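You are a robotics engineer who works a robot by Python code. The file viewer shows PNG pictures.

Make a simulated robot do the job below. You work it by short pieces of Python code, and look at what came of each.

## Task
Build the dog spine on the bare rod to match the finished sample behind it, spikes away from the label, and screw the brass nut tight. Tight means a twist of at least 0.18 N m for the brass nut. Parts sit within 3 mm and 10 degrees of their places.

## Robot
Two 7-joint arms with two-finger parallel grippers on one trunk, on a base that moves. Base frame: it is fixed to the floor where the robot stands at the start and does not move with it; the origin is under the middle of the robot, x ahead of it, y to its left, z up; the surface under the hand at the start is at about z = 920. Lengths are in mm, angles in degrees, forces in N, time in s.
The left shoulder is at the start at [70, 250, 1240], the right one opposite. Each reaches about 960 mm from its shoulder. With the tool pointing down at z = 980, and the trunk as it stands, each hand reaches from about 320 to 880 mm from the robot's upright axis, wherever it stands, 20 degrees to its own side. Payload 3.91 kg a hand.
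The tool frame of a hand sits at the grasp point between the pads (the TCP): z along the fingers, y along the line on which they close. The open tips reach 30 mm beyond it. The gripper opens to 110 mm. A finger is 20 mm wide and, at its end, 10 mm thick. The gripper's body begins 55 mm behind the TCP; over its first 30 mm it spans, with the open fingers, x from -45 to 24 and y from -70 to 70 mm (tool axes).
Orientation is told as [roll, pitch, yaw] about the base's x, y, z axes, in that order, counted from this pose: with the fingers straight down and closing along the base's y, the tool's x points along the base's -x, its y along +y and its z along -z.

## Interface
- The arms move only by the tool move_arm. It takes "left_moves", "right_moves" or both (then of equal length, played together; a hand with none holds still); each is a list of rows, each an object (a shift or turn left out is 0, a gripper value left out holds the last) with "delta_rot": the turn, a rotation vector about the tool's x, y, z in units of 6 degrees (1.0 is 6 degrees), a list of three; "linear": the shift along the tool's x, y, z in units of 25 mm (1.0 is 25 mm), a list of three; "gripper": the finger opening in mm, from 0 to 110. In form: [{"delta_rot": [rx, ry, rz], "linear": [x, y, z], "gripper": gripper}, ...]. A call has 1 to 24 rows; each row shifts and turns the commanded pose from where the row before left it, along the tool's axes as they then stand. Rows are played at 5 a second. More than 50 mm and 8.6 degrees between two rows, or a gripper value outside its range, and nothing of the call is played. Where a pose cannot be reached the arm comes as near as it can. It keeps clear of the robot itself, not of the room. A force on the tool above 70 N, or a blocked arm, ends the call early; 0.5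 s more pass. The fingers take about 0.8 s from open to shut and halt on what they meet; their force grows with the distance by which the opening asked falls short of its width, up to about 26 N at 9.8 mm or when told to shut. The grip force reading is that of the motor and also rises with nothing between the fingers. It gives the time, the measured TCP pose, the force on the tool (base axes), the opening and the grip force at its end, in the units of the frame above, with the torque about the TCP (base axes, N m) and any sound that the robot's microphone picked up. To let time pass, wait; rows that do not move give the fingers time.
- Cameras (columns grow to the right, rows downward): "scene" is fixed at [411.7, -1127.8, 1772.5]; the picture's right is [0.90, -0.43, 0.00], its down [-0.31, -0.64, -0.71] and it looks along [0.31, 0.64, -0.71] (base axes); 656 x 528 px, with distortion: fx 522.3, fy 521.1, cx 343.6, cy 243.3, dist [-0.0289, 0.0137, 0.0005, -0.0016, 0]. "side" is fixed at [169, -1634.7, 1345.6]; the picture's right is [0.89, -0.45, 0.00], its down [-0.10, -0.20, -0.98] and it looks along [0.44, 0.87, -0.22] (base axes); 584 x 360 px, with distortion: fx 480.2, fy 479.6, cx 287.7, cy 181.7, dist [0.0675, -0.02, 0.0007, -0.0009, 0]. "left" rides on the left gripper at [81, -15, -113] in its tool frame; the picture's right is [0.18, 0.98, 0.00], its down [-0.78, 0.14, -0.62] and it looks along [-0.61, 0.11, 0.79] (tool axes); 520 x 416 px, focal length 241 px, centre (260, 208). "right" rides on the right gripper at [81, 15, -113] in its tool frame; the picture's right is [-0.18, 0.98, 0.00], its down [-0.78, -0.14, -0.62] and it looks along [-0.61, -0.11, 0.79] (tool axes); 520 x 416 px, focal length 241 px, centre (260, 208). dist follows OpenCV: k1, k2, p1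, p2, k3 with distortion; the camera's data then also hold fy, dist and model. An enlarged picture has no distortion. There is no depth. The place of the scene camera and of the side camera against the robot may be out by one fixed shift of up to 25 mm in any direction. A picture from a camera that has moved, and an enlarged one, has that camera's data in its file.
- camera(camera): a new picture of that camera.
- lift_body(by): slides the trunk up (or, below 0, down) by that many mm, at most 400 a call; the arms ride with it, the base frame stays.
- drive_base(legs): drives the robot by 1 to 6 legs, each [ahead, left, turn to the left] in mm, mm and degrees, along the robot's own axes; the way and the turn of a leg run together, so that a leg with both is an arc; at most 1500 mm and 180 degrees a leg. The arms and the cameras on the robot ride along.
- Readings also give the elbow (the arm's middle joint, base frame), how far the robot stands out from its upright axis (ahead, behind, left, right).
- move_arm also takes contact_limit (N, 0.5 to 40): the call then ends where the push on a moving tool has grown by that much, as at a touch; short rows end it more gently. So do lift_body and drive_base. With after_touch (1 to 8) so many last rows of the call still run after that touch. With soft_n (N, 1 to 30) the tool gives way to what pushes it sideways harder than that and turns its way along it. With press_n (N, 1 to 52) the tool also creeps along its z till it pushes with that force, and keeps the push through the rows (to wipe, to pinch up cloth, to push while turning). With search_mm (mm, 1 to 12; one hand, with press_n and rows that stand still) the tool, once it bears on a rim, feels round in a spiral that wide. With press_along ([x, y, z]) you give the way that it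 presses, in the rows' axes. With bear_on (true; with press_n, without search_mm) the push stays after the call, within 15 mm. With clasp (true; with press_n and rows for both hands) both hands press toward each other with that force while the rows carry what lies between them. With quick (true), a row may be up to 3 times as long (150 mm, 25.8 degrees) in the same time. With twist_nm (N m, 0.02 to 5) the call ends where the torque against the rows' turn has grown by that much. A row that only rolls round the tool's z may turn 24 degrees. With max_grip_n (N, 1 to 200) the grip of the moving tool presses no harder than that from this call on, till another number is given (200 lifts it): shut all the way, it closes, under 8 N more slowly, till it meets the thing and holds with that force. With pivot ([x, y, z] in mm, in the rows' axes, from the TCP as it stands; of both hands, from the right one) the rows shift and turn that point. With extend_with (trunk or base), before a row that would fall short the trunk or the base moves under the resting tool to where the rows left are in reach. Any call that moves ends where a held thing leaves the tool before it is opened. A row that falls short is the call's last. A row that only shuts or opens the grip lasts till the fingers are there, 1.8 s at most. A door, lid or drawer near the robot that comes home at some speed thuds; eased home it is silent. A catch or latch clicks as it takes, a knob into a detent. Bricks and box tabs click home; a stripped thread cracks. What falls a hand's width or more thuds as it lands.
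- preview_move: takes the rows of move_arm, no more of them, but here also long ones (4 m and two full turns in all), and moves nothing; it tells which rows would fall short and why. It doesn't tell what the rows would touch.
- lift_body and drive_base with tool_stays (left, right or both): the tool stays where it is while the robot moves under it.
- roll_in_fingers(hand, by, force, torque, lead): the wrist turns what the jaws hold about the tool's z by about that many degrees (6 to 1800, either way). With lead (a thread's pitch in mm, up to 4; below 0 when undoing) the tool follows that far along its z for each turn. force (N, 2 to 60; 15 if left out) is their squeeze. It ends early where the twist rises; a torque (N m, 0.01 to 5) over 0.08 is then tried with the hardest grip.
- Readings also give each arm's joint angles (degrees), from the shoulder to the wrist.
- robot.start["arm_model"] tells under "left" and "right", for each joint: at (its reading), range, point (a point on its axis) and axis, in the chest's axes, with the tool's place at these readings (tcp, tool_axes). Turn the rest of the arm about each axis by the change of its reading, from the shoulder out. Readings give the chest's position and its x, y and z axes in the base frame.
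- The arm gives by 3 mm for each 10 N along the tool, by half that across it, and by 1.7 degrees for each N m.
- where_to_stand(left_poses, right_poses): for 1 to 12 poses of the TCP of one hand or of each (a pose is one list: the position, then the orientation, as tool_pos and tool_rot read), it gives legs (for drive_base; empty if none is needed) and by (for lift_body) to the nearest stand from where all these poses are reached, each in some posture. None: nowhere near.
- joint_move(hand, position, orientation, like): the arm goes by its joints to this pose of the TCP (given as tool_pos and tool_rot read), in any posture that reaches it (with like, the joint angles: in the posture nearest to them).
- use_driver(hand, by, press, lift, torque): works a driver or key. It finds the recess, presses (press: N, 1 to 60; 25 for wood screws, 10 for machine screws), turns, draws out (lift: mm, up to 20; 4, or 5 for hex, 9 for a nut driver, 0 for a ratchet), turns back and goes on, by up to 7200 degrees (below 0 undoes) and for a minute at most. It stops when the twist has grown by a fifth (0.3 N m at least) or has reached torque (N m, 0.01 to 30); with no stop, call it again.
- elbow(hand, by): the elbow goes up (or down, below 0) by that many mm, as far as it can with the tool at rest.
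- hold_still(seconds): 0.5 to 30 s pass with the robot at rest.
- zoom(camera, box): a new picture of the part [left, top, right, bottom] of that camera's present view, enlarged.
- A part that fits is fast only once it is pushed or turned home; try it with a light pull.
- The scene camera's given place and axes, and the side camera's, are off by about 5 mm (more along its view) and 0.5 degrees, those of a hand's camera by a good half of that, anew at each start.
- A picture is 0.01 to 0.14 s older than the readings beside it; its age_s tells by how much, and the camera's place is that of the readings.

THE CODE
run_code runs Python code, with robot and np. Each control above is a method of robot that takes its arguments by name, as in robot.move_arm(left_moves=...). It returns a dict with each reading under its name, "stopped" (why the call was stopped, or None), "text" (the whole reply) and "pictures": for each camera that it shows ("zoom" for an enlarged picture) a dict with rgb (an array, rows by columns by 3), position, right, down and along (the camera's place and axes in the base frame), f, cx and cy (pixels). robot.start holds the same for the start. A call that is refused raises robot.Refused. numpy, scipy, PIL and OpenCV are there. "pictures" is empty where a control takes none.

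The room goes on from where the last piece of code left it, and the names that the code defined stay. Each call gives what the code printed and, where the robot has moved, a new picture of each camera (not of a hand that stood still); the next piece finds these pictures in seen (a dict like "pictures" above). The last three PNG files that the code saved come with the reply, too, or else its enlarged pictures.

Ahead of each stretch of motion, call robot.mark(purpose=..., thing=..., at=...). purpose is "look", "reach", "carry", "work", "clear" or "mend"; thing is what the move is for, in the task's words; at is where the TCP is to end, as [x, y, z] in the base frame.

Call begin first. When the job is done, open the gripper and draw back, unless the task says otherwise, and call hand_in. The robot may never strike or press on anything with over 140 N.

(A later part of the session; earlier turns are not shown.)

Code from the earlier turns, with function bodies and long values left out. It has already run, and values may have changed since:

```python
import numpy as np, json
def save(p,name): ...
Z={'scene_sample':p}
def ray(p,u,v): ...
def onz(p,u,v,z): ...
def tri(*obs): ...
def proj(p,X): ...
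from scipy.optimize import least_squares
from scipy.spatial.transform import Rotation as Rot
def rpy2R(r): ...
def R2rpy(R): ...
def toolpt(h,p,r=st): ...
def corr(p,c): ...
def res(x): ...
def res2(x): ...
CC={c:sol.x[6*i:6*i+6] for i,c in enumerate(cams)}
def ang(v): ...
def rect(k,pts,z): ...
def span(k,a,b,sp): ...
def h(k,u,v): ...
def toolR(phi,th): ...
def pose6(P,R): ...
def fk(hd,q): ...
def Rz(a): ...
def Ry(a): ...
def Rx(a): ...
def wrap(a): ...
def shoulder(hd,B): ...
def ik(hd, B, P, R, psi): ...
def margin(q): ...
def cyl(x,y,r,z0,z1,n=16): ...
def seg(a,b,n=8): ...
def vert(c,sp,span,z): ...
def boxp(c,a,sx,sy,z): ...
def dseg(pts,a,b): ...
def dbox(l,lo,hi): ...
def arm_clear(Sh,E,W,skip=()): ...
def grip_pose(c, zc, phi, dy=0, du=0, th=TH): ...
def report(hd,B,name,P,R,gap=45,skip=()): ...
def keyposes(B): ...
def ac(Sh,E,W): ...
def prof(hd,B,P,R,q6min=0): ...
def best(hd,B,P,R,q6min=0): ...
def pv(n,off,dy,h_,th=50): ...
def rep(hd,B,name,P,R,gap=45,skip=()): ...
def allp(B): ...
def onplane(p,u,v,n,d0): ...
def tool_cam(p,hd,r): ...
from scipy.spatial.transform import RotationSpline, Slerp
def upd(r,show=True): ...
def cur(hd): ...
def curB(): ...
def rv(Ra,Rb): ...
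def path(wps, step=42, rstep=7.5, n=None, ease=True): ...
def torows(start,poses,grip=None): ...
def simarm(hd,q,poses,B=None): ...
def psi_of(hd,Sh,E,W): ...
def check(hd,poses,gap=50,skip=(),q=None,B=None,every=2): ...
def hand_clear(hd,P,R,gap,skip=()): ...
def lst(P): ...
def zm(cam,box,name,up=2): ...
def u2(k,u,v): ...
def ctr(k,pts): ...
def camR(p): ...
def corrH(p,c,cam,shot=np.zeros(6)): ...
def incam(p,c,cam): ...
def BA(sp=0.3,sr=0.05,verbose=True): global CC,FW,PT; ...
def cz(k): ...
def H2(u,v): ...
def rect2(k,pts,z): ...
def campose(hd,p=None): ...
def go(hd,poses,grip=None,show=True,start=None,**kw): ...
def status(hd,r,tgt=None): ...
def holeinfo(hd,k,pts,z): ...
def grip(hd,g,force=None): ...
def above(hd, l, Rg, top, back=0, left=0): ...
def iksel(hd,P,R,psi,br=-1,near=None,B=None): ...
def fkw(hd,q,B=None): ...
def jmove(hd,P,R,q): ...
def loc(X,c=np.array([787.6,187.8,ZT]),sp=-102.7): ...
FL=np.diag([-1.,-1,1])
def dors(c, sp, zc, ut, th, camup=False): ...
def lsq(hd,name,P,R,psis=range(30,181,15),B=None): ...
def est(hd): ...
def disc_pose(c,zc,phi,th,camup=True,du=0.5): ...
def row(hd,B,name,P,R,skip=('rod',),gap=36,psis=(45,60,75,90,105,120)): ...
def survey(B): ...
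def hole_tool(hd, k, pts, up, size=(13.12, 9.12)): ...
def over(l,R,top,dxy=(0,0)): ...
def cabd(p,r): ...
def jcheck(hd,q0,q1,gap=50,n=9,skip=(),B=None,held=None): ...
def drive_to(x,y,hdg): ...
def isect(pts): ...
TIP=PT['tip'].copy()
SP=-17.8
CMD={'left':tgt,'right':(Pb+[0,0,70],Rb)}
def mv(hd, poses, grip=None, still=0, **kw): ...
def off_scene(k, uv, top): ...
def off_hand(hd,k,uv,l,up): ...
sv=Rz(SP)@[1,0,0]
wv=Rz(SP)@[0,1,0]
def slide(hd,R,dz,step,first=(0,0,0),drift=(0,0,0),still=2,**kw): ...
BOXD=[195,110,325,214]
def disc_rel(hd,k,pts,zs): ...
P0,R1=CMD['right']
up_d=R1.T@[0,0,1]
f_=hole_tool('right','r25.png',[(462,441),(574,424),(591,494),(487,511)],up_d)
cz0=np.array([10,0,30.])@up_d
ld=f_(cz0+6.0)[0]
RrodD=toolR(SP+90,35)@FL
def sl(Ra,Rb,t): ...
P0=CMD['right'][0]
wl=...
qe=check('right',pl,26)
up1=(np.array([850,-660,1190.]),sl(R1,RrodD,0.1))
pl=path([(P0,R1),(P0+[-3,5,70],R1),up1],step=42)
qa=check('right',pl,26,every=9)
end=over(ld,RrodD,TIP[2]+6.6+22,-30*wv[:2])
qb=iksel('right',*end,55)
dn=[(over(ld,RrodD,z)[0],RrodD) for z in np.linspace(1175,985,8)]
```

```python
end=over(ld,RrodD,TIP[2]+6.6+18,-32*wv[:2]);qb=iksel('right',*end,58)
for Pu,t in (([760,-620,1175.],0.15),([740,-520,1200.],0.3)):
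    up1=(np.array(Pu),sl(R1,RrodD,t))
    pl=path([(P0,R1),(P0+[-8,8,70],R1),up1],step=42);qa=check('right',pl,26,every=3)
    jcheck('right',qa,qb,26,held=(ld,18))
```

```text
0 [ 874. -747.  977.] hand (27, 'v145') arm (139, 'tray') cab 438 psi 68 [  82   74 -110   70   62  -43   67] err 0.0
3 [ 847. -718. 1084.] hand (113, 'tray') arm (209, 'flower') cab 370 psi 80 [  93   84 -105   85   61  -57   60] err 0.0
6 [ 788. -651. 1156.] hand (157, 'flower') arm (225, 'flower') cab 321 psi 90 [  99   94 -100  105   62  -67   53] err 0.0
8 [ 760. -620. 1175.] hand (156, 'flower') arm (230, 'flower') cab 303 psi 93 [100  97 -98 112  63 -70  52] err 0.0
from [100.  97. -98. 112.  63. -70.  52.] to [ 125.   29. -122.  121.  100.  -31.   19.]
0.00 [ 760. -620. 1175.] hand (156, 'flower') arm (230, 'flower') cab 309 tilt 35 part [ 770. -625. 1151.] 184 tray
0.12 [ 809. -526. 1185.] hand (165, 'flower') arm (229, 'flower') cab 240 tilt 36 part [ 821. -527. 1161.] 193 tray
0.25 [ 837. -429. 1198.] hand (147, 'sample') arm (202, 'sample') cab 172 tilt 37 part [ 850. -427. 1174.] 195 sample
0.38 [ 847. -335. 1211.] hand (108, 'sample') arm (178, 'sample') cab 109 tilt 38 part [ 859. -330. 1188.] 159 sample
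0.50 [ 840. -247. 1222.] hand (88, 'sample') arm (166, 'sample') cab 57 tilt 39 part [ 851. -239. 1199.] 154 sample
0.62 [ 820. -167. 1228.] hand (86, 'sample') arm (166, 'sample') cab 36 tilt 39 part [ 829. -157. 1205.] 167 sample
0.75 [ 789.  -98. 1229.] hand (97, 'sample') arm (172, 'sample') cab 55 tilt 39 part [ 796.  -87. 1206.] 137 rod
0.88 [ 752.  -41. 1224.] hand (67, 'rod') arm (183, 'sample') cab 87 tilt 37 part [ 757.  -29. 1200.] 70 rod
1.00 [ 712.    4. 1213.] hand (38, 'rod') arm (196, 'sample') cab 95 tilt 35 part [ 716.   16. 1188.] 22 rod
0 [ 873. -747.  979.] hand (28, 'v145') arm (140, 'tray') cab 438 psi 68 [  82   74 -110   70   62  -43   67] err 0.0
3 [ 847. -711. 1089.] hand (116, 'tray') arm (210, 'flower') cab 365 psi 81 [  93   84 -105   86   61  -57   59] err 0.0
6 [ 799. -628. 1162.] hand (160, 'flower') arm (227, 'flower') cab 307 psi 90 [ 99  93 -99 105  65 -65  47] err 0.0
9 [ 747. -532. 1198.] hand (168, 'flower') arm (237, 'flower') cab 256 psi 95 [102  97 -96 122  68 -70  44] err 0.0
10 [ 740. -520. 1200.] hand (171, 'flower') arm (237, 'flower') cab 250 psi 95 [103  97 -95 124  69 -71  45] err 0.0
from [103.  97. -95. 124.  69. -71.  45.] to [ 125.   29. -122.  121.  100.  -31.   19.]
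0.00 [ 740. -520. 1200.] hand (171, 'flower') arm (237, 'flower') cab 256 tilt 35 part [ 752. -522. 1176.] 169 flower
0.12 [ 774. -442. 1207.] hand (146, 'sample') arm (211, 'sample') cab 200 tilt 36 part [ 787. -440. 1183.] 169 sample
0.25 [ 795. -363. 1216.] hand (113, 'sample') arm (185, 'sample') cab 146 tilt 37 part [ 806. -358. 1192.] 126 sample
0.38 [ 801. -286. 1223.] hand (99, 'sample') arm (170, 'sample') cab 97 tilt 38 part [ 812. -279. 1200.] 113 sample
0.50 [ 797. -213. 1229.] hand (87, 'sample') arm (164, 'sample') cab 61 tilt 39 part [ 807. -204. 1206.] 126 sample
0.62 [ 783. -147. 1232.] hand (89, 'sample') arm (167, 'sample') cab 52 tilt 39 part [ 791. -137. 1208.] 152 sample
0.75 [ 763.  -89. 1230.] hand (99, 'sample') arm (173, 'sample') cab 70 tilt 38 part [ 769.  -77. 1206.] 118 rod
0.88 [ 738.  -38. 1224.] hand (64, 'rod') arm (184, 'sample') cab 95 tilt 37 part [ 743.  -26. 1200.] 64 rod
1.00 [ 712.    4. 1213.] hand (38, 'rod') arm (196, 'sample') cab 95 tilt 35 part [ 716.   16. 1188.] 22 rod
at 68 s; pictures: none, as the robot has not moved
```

```python
def jmove(hd,P,R,q):
    r=upd(robot.joint_move(hand=hd,position=[float(round(x,2)) for x in P],orientation=[float(round(a,3)) for a in R2rpy(R)],like=[float(round(a,1)) for a in q]),False);status(hd,r,(P,R));CMD[hd]=(np.array(P),R);return r
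robot.mark(purpose='carry',thing='first blue disc onto the rod',at=lst(over(ld,RrodD,985)[0]))
r=mv('right',pl)
if r['stopped'] is None: r=jmove('right',*end,qb)
zm('right',[195,110,325,214],'r26.png');zm('scene',[200,20,309,108],'s19.png');zm('side',[175,95,272,155],'d20.png')
```

```text
t 71.0 stop: None | P [ 740.25 -522.28 1201.15] read [ 739.8 -521.  1200.6] F [-0.2, 0.2, 0.4] T [0.0, -0.02, 0.0] gap 26.0 8.6
   err cam [ 0.25 -2.28  1.15] [ 0.01  0.33 -0.19] err read [-0.2 -1.   0.6] [ 0.05  0.3  -0.11]
   q [100.9, 97.2, -92.6, 124.3, 69.5, -72.0, 44.8] psi 95 E [ 308.9 -681.8 1309. ] arm (238, 'flower') chest [216.8, -37.2, 1316.3]
t 74.8 stop: None | P [ 712.8     2.97 1210.39] read [ 711.4    2.  1210.5] F [0.4, 0.2, 0.6] T [0.0, 0.0, -0.01] gap 25.8 8.5
   err cam [ 0.96  0.81 -0.27] [-0.06  0.18 -0.08] err read [-0.44 -0.17 -0.16] [-0.07  0.11 -0.04]
   q [122.7, 31.1, -118.2, 121.4, 97.3, -34.6, 20.4] psi 61 E [ 616.8 -441.  1500.6] arm (191, 'sample') chest [218.1, -36.2, 1316.4]
at 75 s; pictures: scene, right, side, r26.png, s19.png, d20.png
```

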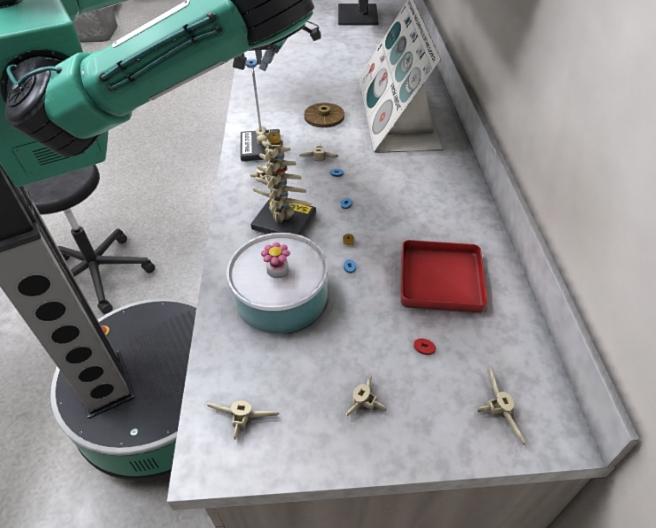

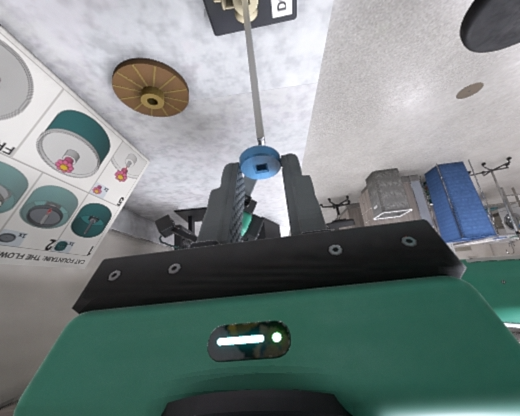

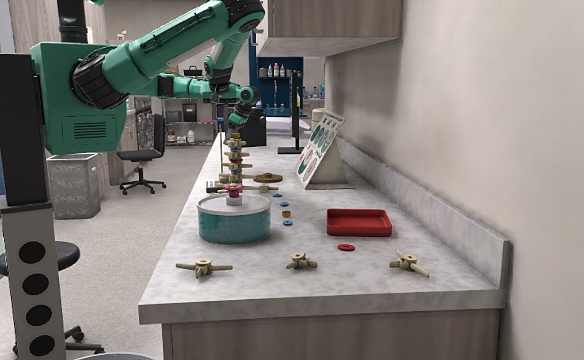

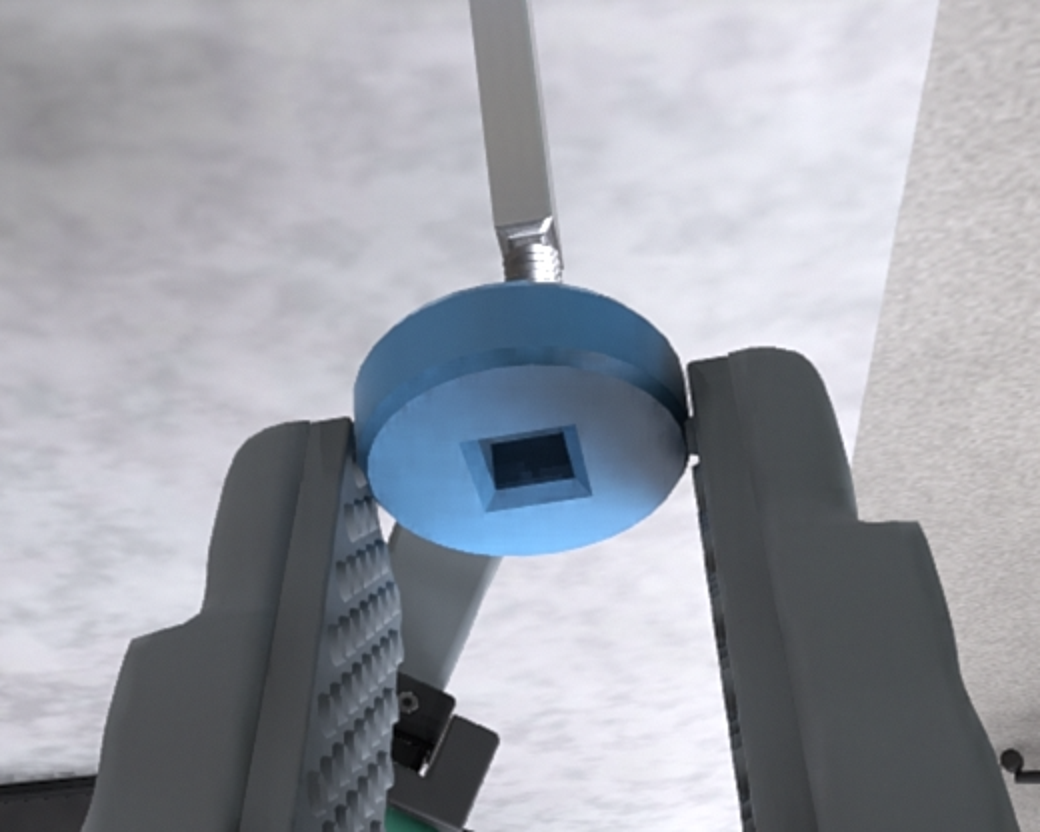

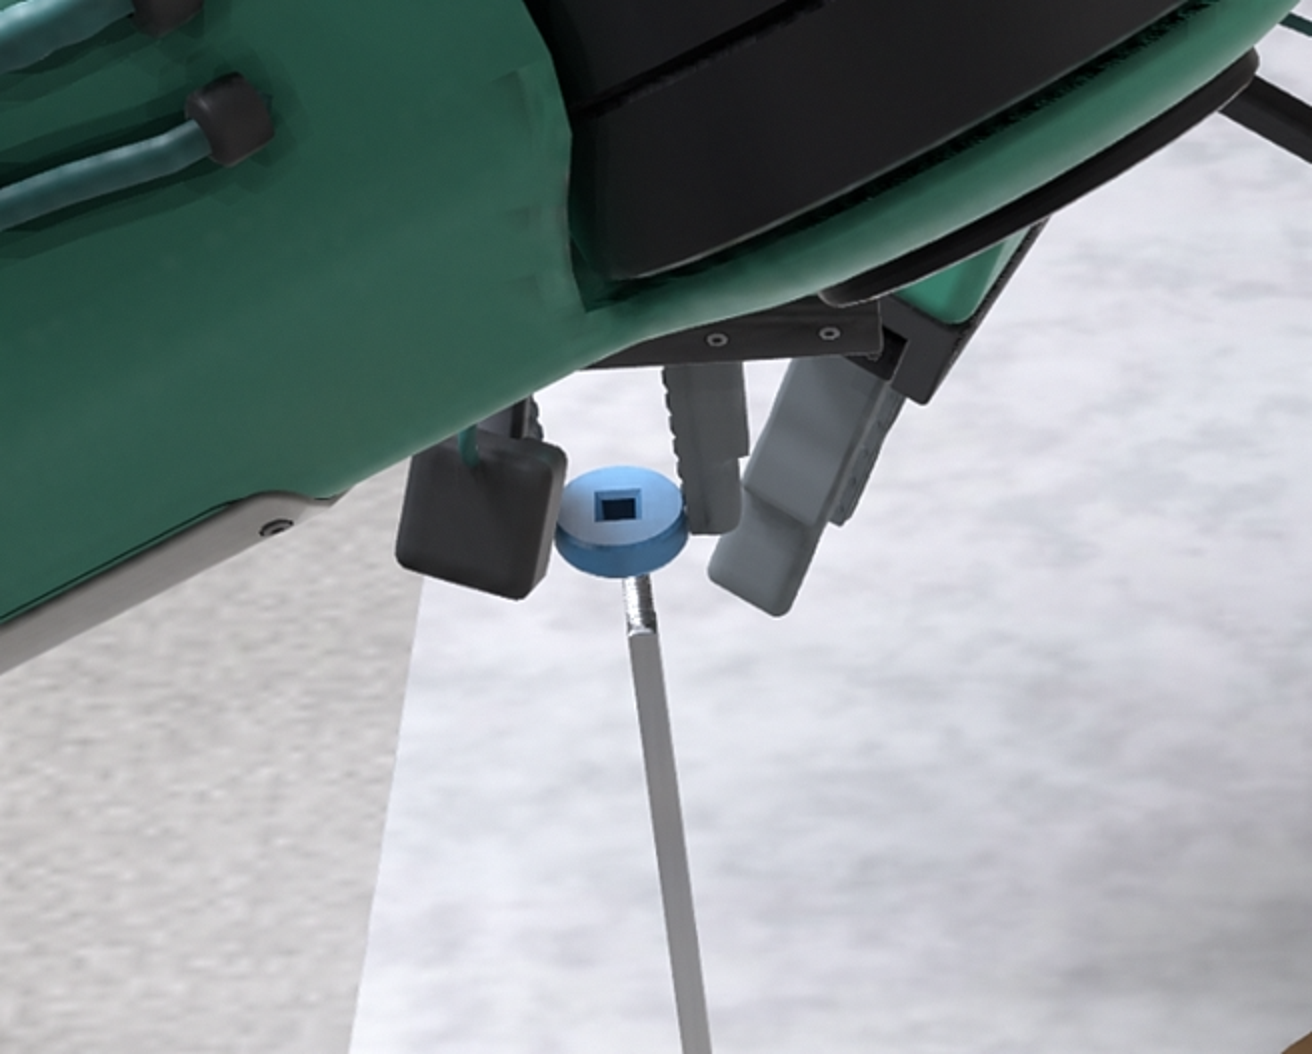

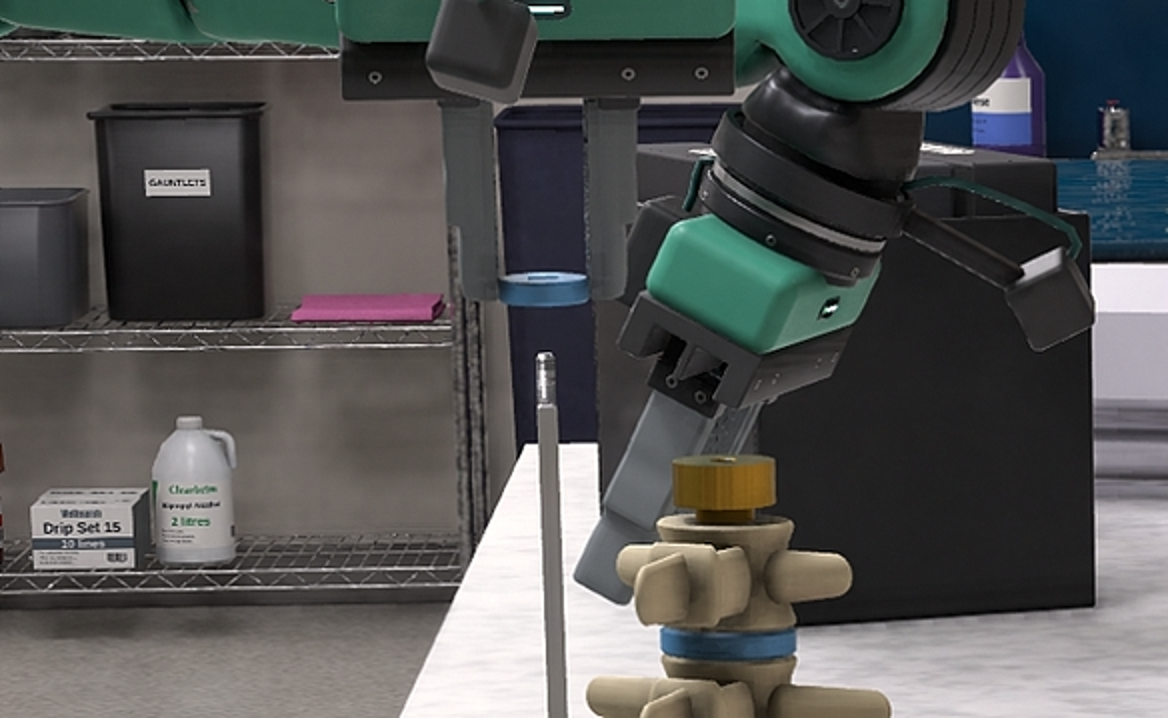

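```python
Tf,e1=tri(h('s19.png',633,552),h('d20.png',544,353));Hf,e2=tri(h('s19.png',618,504),h('d20.png',543,277))
Pe,Re=est('right');print('tip',Tf,e1,TIP,'hole',Hf,e2,'arm',Pe+Re@ld,'cmd',CMD['right'][0]+RrodD@ld)
print('fixed cams: spike dir, wing dir, z',(Tf-Hf)@sv,(Tf-Hf)@wv,(Tf-Hf)[2]);dd=TIP-(Pe+Re@ld);print('arm',dd@sv,dd@wv,dd[2])
o,d_=ray(incam(Z['r26.png'],CC['R'],'R'),*H2(532,265));X=o+d_*((ld@RrodD.T@wv+32)-o@(RrodD.T@wv))/(d_@(RrodD.T@wv));print('hand cam: thread in tool',X,RrodD@(X-ld)@sv,(RrodD@(X-ld))[2])
```

```text
tip [ 725.19   43.66 1162.41] [0.017016279379364167, 0.017016279379608867] [ 724.95   43.46 1161.75] hole [ 715.45   13.75 1187.97] [0.22613187503053583, 0.22613187503053298] arm [ 715.49   13.62 1186.13] cmd [ 715.42   13.43 1186.35]
fixed cams: spike dir, wing dir, z 0.13043916024116345 31.462842530546922 -25.561270833950857
arm -0.11087109910421228 31.304852288517697 -24.376955759033308
hand cam: thread in tool [ 0.25 -0.12 76.74] 0.15845233618922083 -38.69585964348671
at 75 s; pictures: none, as the robot has not moved
```

```python
P0=CMD['right'][0];P1=P0+31.4*wv+0.1*sv
pl=path([(P0,RrodD),(P0+26*wv+[0,0,-5],RrodD),(P1+[0,0,-12],RrodD)],step=12)
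r=mv('right',pl)
r=slide('right',RrodD,95,5,still=2,contact_limit=4)
zm('right',[195,110,325,214],'r27.png')
```

```text
t 76.2 stop: None | P [ 721.69   31.8  1198.55] read [ 721.2   32.2 1197.8] F [0.8, 1.5, 0.1] T [-0.02, -0.02, 0.04] gap 25.8 8.5
   err cam [ 0.15 -0.24 -0.1 ] [-0.02  0.09 -0.09] err read [-0.34  0.17 -0.86] [-0.07  0.11 -0.04]
   q [121.1, 26.2, -118.3, 117.8, 95.7, -33.2, 22.8] psi 59 E [ 632.7 -410.9 1497.3] arm (175, 'rod') chest [218.2, -36.1, 1316.0]
t 78.0 stop: stopped in row 6 (right hand): the force on the tool changed by as much as was asked; the commanded pose now lies on the row's line, as far along as the tool got | P [ 722.06   32.17 1175.45] read [ 721.1   31.8 1176. ] F [1.3, 2.7, -0.8] T [0.04, -0.01, 0.0] gap 26.1 8.7
   q [119.5, 25.4, -120.3, 118.1, 91.3, -31.1, 25.7] psi 59 E [ 642.2 -405.  1488.9] arm (156, 'rod') chest [217.2, -34.8, 1316.2]
    stopped in row 6 (right hand): the force on the tool changed by as much as was asked; the commanded pose now lies on the row's line, as far along as the tool got
at 78 s; pictures: scene, right, side, r27.png
```

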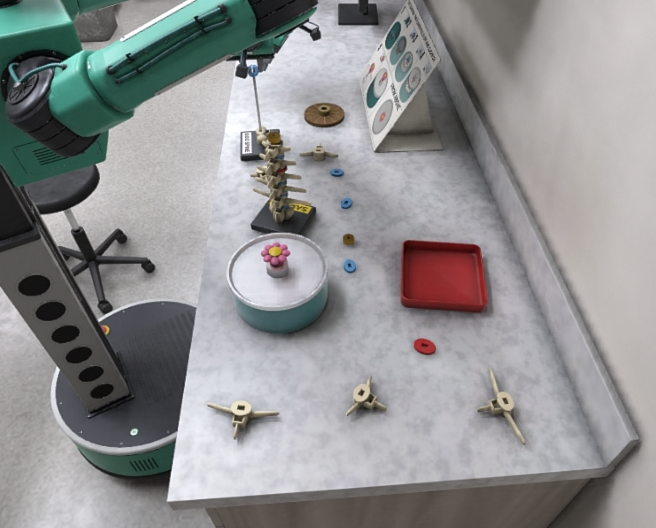

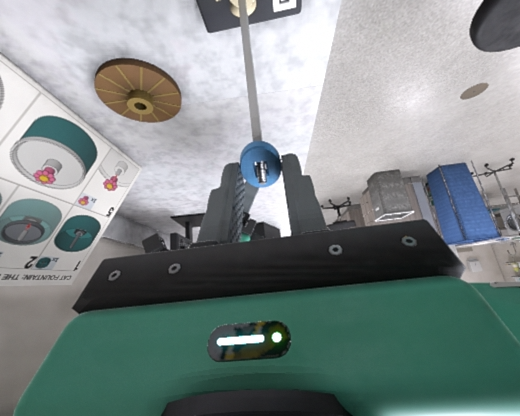

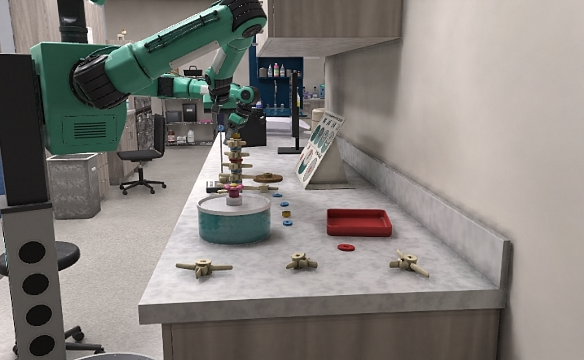

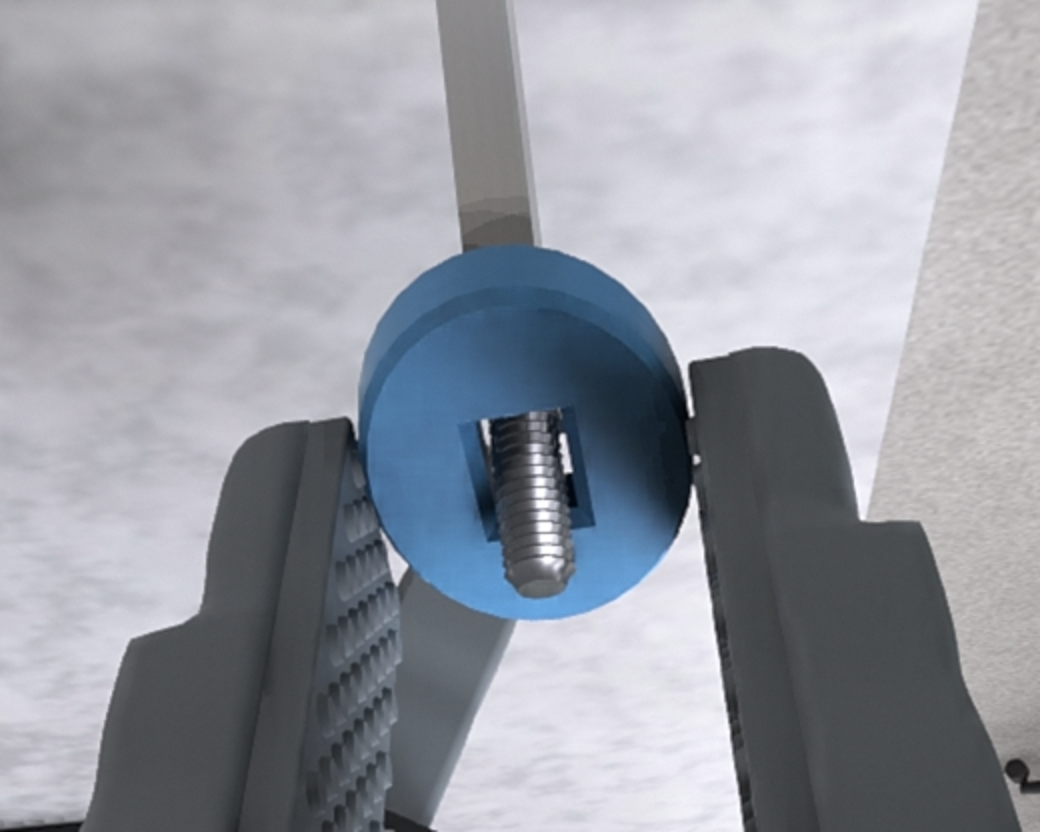

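```python
zm('scene',[200,20,309,108],'s20.png');zm('side',[175,95,272,155],'d21.png');zm('right',[217,130,304,200],'r28.png')
p=robot.camera(camera='left')['pictures']['left'];print(proj(p,TIP))
```

```text
[699.04 377.6 ]
at 78 s; pictures: s20.png, d21.png, r28.png
```

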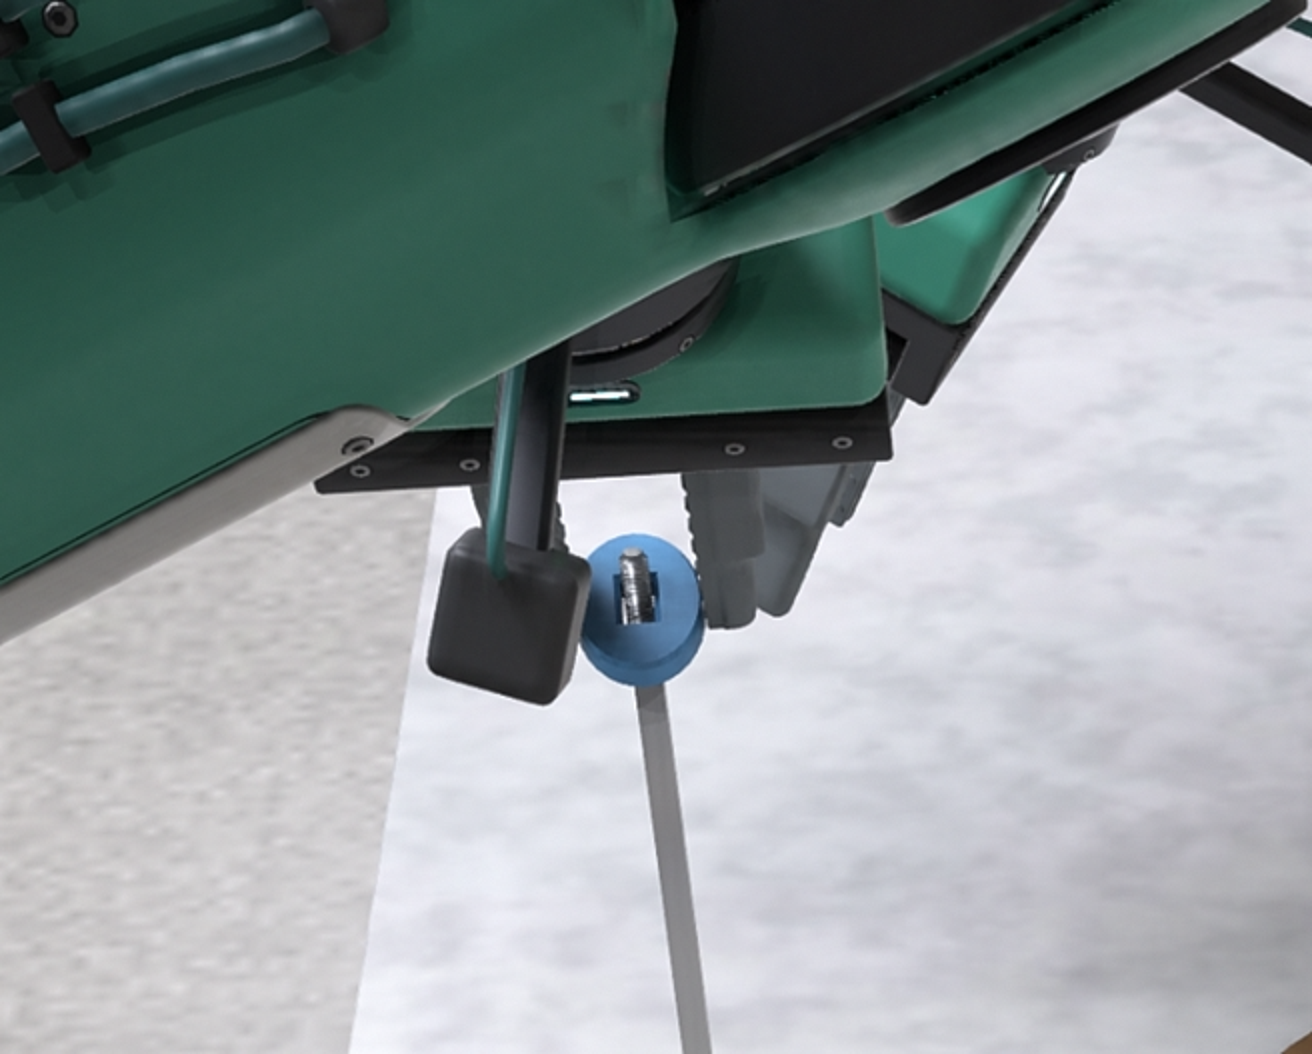

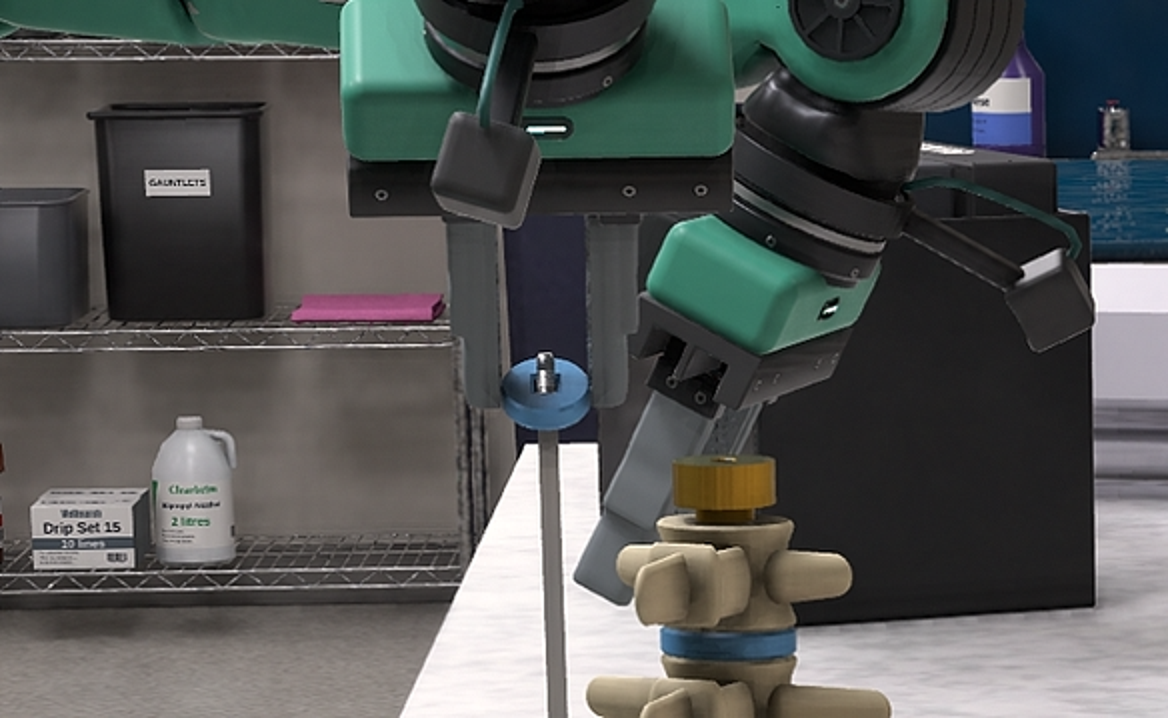

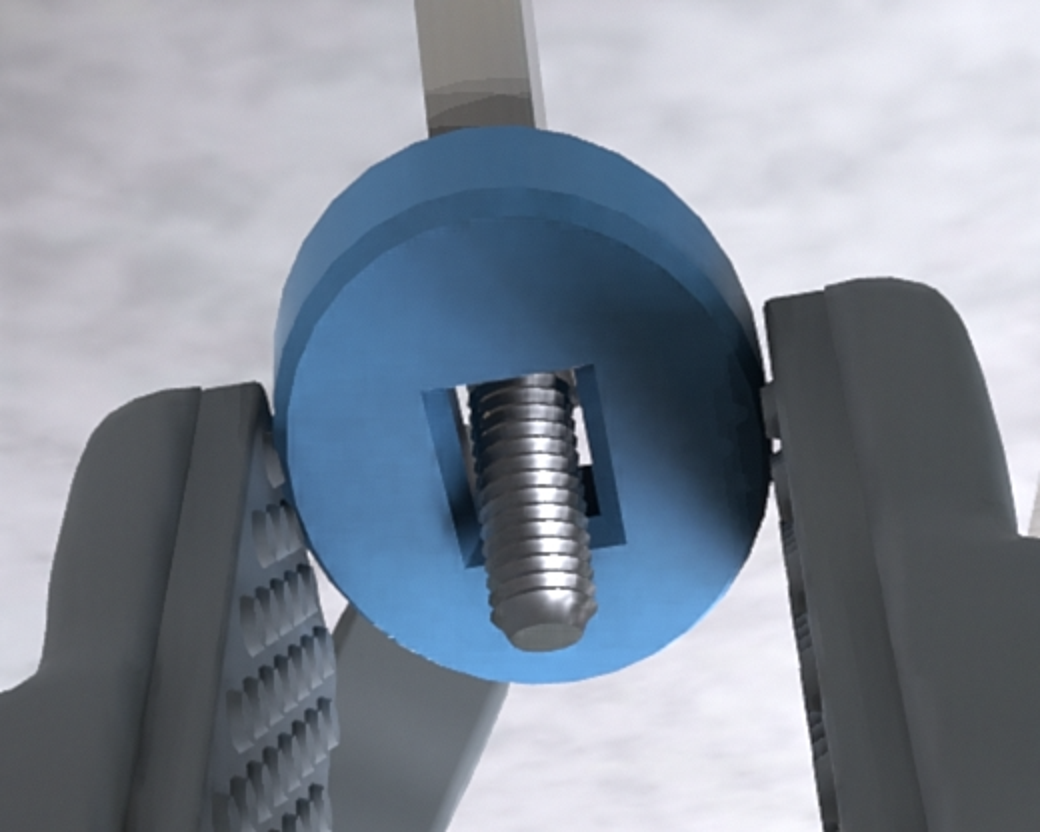

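```python
Hf,e2=tri(h('s20.png',636,598),h('d21.png',545,383));print('hole top rel. tip: spike',(Hf-Tf)@sv,'wing',(Hf-Tf)@wv,'z',(Hf-Tf)[2],e2)
cam=incam(Z['r28.png'],CC['R'],'R');Pe,Re=est('right');print('arm: old hole rel tip',(Pe+Re@ld-TIP)@wv,(Pe+Re@ld-TIP)[2])
def pnp_hole(cam,pts,L=13.05,W=9.05,x0=None,extra=[]):
    # pts: near-left, near-right, far-right, far-left ; unknown centre (tool), pitch, yaw
    up=RrodD.T@[0,0,1];fw=RrodD.T@wv;ey=np.array([0,1.,0])
    def rs(x):
        f=np.cos(x[3])*fw+np.sin(x[3])*up;n=np.cos(x[3])*up-np.sin(x[3])*fw;a=np.cos(x[4])*f+np.sin(x[4])*ey;b=np.cos(x[4])*ey-np.sin(x[4])*f
        C=[x[:3]+s*a*L/2+t*b*W/2 for s,t in((-1,-1),(-1,1),(1,1),(1,-1))]
        r=[(proj(cam,c)*2+.5-p) for c,p in zip(C,pts)]
        return np.r_[np.ravel(r)]
    s=least_squares(rs,np.r_[ld,0.3,0]);return s.x[:3],np.degrees(s.x[3:]),s.fun.round(1)
c,a,e=pnp_hole(cam,[(421,391),(593,364),(626,545),(466,568)]);print(c,a,e,'vs before',ld,RrodD@(c-ld)@wv,(RrodD@(c-ld))[2])
o,d_=ray(cam,*H2(547,637))
for dz in (10,11,12):
    up=RrodD.T@[0,0,1];X=o+d_*((c@up+dz)-o@up)/(d_@up);print(dz,'tip rel hole',RrodD@(X-c)@wv,RrodD@(X-c)@sv,'dist',np.linalg.norm(X-o))
r=upd(robot.hold_still(seconds=0.5),False);status('right',r)
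```

```text
hole top rel. tip: spike -0.26446511696057357 wing -2.489527106075535 z -8.820903858013935 [0.235848784220709, 0.2358487842205166]
arm: old hole rel tip -0.246525965135636 -10.299383286934244
[ 5.26  0.21 23.62] [21.92 -0.31] [ 0.4 -0.2 -0.3  0.2  0.3 -0.4 -0.4  0.4] vs before [ 4.26  0.04 26.69] -2.574851538067594 1.9417366925652817
10 tip rel hole -0.5467750715027008 -0.12284671308035632 dist 151.66855602956562
11 tip rel hole -2.9225129759508484 -0.33384820787293085 dist 149.08231315206237
12 tip rel hole -5.298250880398967 -0.5448497026655056 dist 146.49607027455912
t 78.5 stop: None | P [ 721.94   32.19 1175.79] read [ 721.    31.8 1176.3] F [-0.1, 2.4, -0.4] T [0.05, -0.01, -0.02] gap 26.1 9.0
   q [119.5, 25.4, -120.3, 118.1, 91.3, -31.1, 25.7] psi 59 E [ 639.7 -405.7 1489.4] arm (156, 'rod') chest [217.2, -34.8, 1316.2]
at 79 s; pictures: scene, side
```

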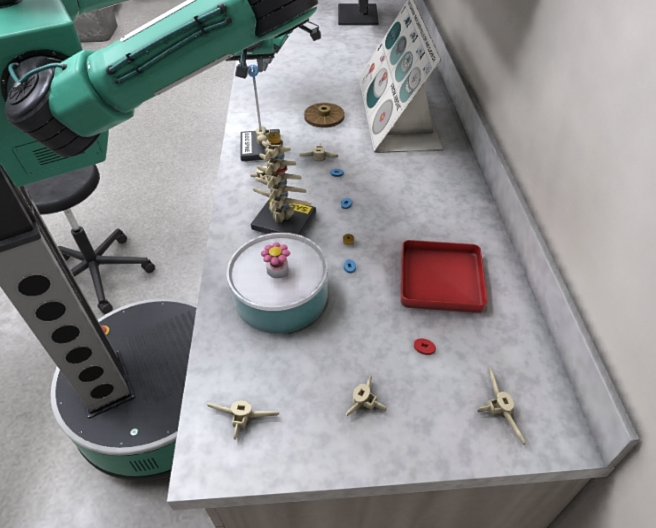

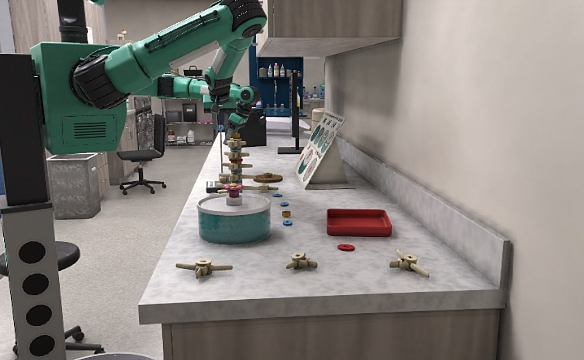

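```python
def steps(hd,R,vs,still=2,**kw):
    rows=[dict(linear=[float(x) for x in R.T@np.array(v,float)/25]) for v in vs]+[dict(linear=[0,0,0]) for _ in range(still)]
    r=upd(robot.move_arm(**{hd+'_moves':rows},**kw),False);status(hd,r);return r
zv=np.array([0,0,1.])
robot.mark(purpose='mend',thing='first blue disc: level it on the bar',at=lst(over(ld,RrodD,1140)[0]))
r=steps('right',RrodD,[1.0*wv+0.5*zv,0.9*wv]+[-1.0*zv]*9,contact_limit=10)
zm('right',[217,130,304,200],'r29.png');zm('side',[175,95,272,155],'d22.png')
```

```text
t 81.3 stop: None | P [ 722.23   33.96 1168.33] read [ 722.    34.6 1168.5] F [-0.7, -1.0, 2.7] T [-0.04, 0.03, 0.01] gap 26.1 8.8
   q [118.7, 25.0, -120.5, 117.7, 90.0, -30.7, 26.3] psi 59 E [ 645.1 -403.6 1485.5] arm (149, 'rod') chest [217.0, -35.2, 1317.5]
at 81 s; pictures: scene, right, side, r29.png, d22.png
```

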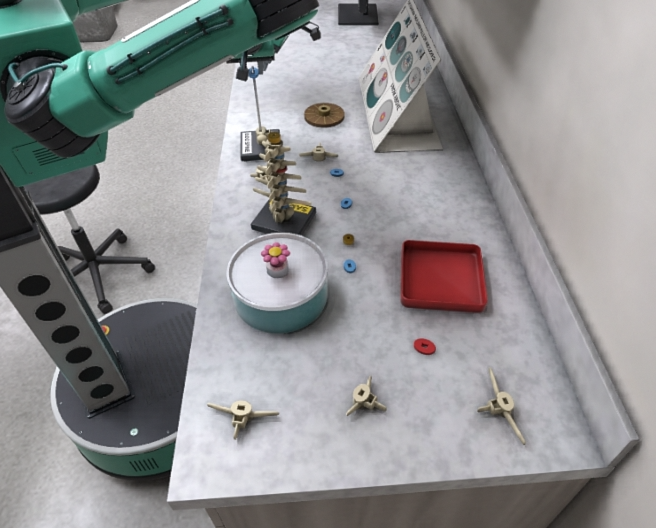

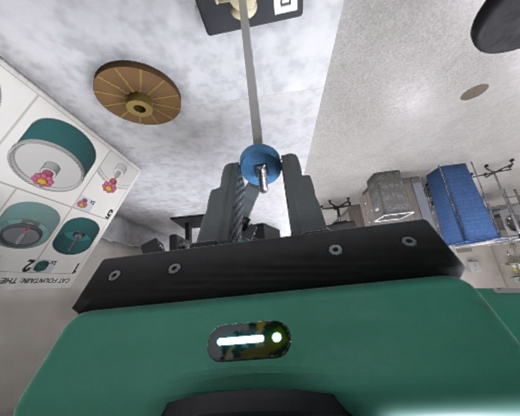

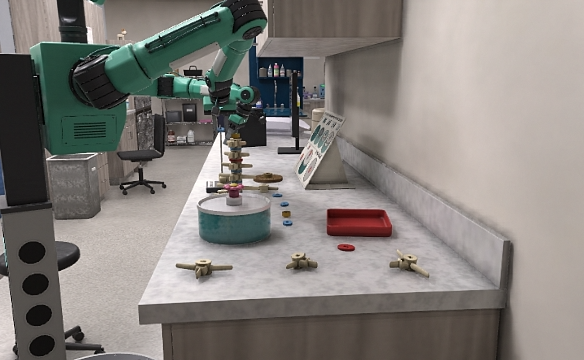

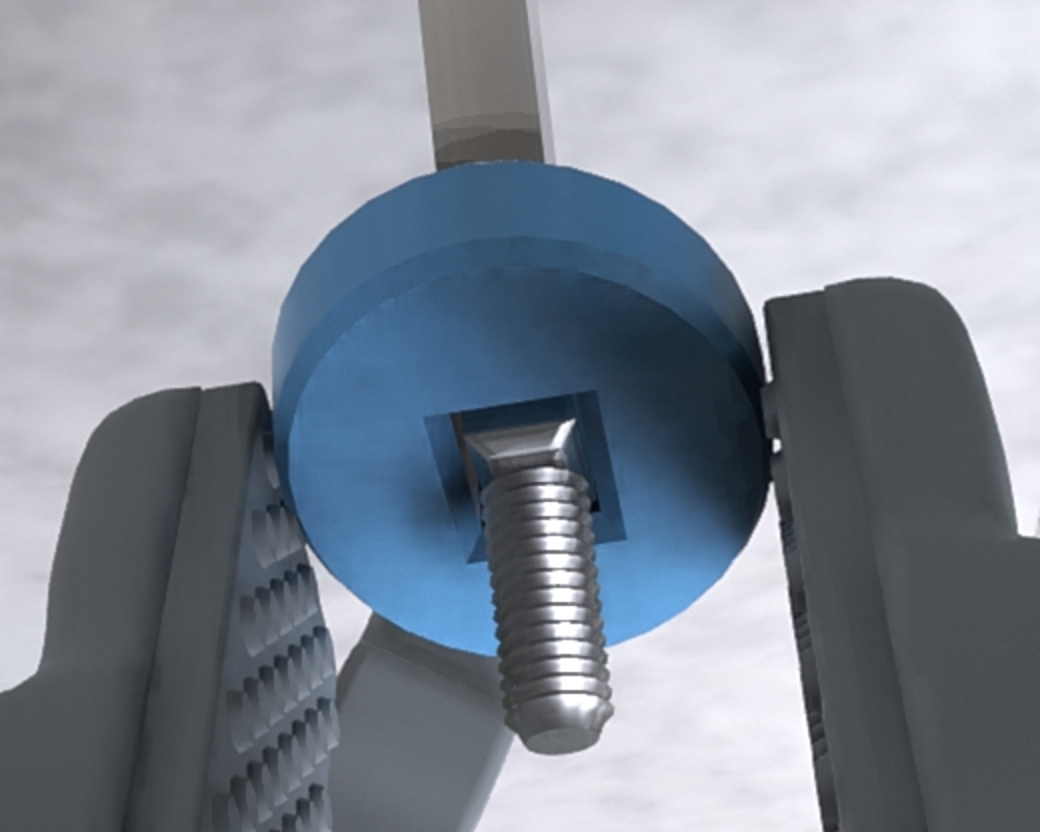

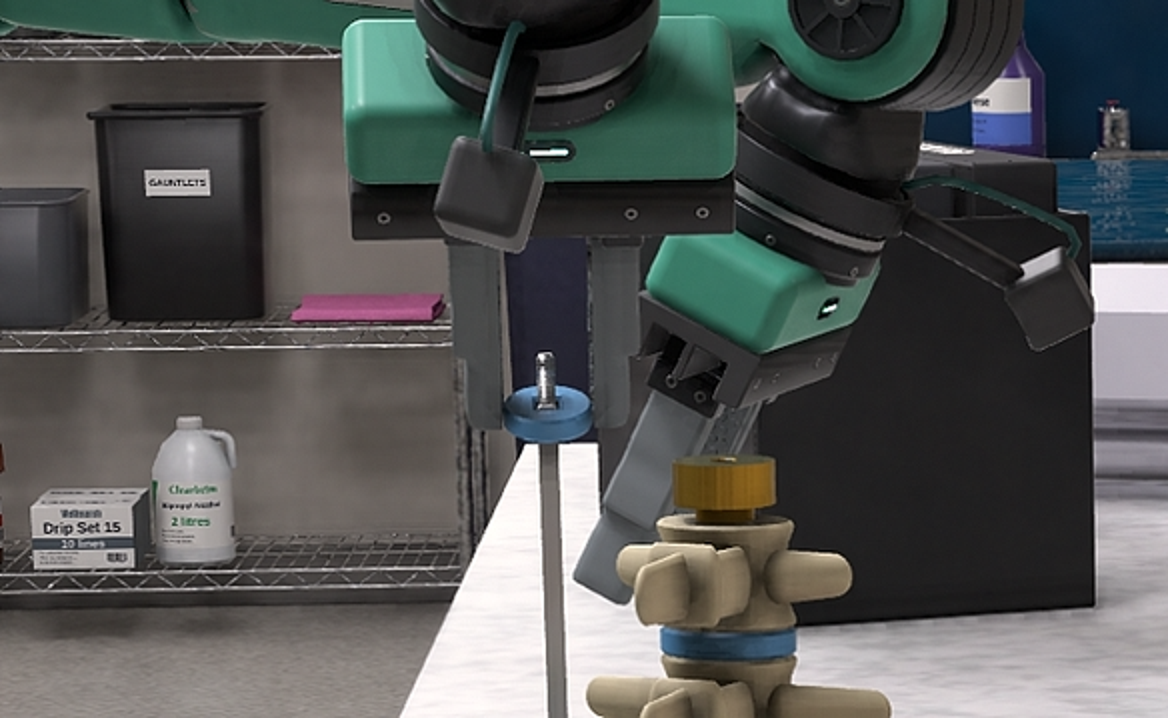

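```python
robot.mark(purpose='carry',thing='first blue disc down the rod',at=lst(over(ld,RrodD,985)[0]))
r=slide('right',RrodD,80,5,first=-0.2*wv,still=0,soft_n=1,contact_limit=7)
print(r['right_tool_rot'],R2rpy(RrodD))
zm('right',[217,130,304,200],'r30.png')
```

```text
t 84.9 stop: None | P [ 723.46   34.1  1087.21] read [ 722.7   33.7 1088.1] F [-0.9, -0.1, -0.8] T [0.0, 0.02, 0.0] gap 26.1 9.6
   q [109.2, 23.5, -123.4, 116.6, 72.3, -28.5, 36.6] psi 60 E [ 669.6 -392.1 1428.9] arm (92, 'rod') chest [217.4, -35.1, 1316.4]
[0.0, -34.9, 72.0] [  0.  -35.   72.2]
at 85 s; pictures: scene, right, side, r30.png
```

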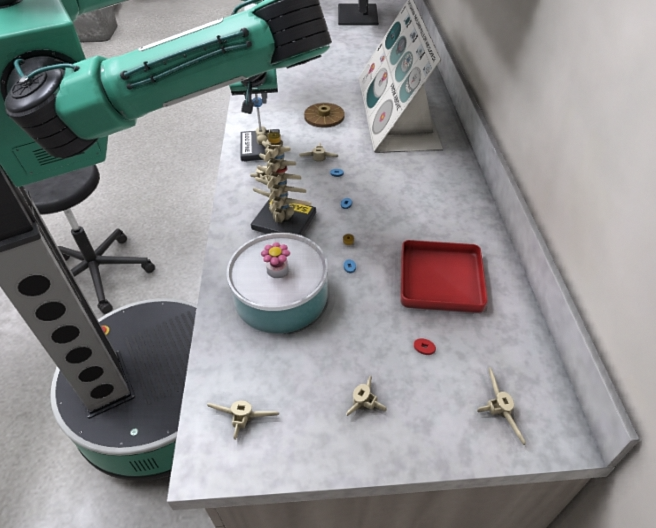

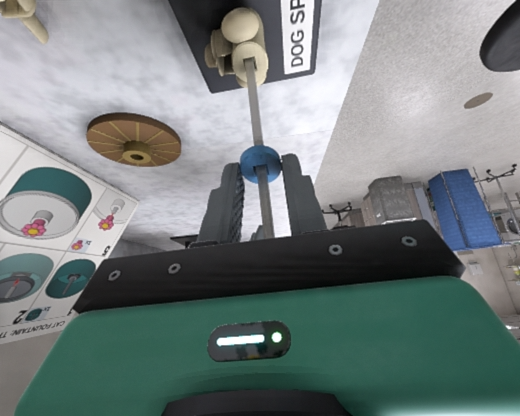

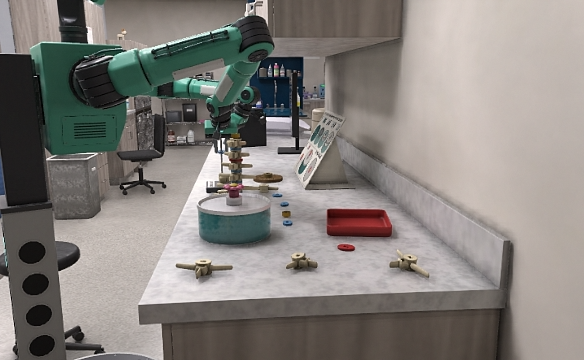

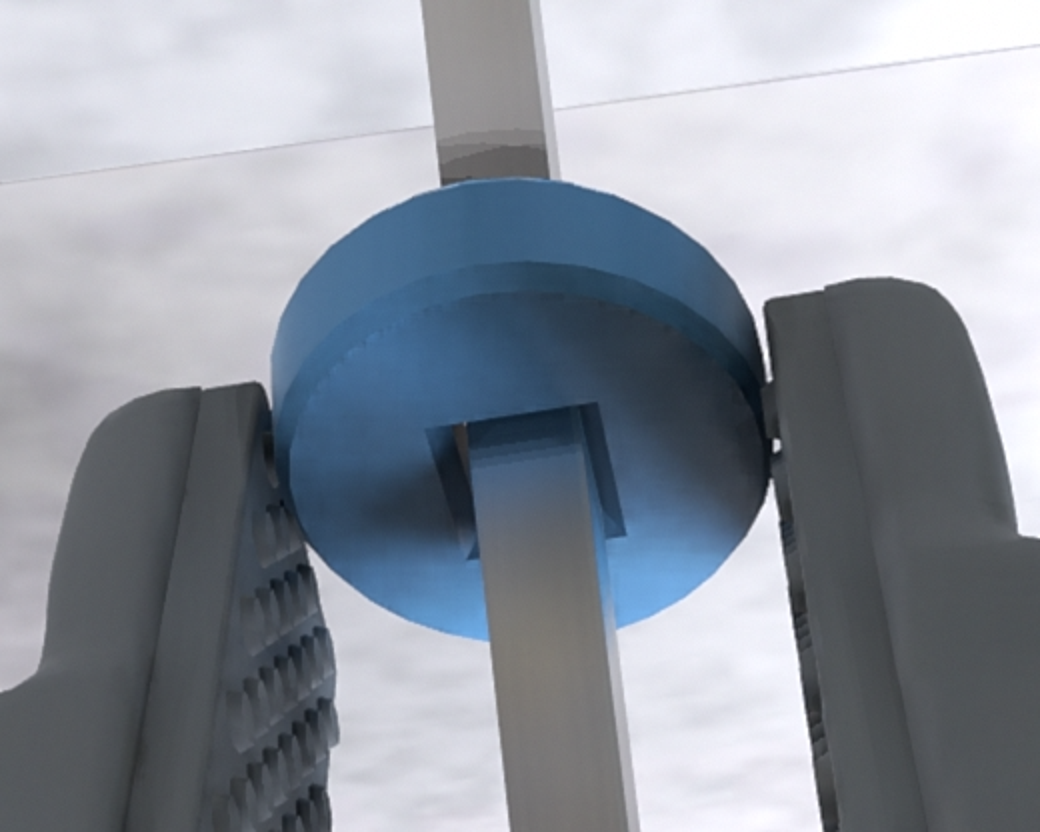

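```python
r=steps('right',RrodD,[-5*zv]*14+[-3*zv]+[-1.5*zv]*6,still=0,soft_n=1,contact_limit=4)
zm('right',[195,110,325,214],'r31.png');zm('side',[150,60,330,200],'d23.png')
```

```text
t 89.7 stop: stopped in row 21 (right hand): the force on the tool changed by as much as was asked; the commanded pose now lies on the row's line, as far along as the tool got | P [ 722.56   32.72 1008.52] read [ 722.1   34.3 1008.2] F [-1.6, 1.1, -0.8] T [0.01, 0.02, 0.0] gap 26.2 8.5
   q [97.5, 23.4, -123.1, 113.0, 58.1, -29.3, 41.5] psi 65 E [ 689.  -389.7 1353.6] arm (42, 'sample') chest [217.4, -35.0, 1316.4]
    stopped in row 21 (right hand): the force on the tool changed by as much as was asked; the commanded pose now lies on the row's line, as far along as the tool got
at 90 s; pictures: scene, right, side, r31.png, d23.png
```

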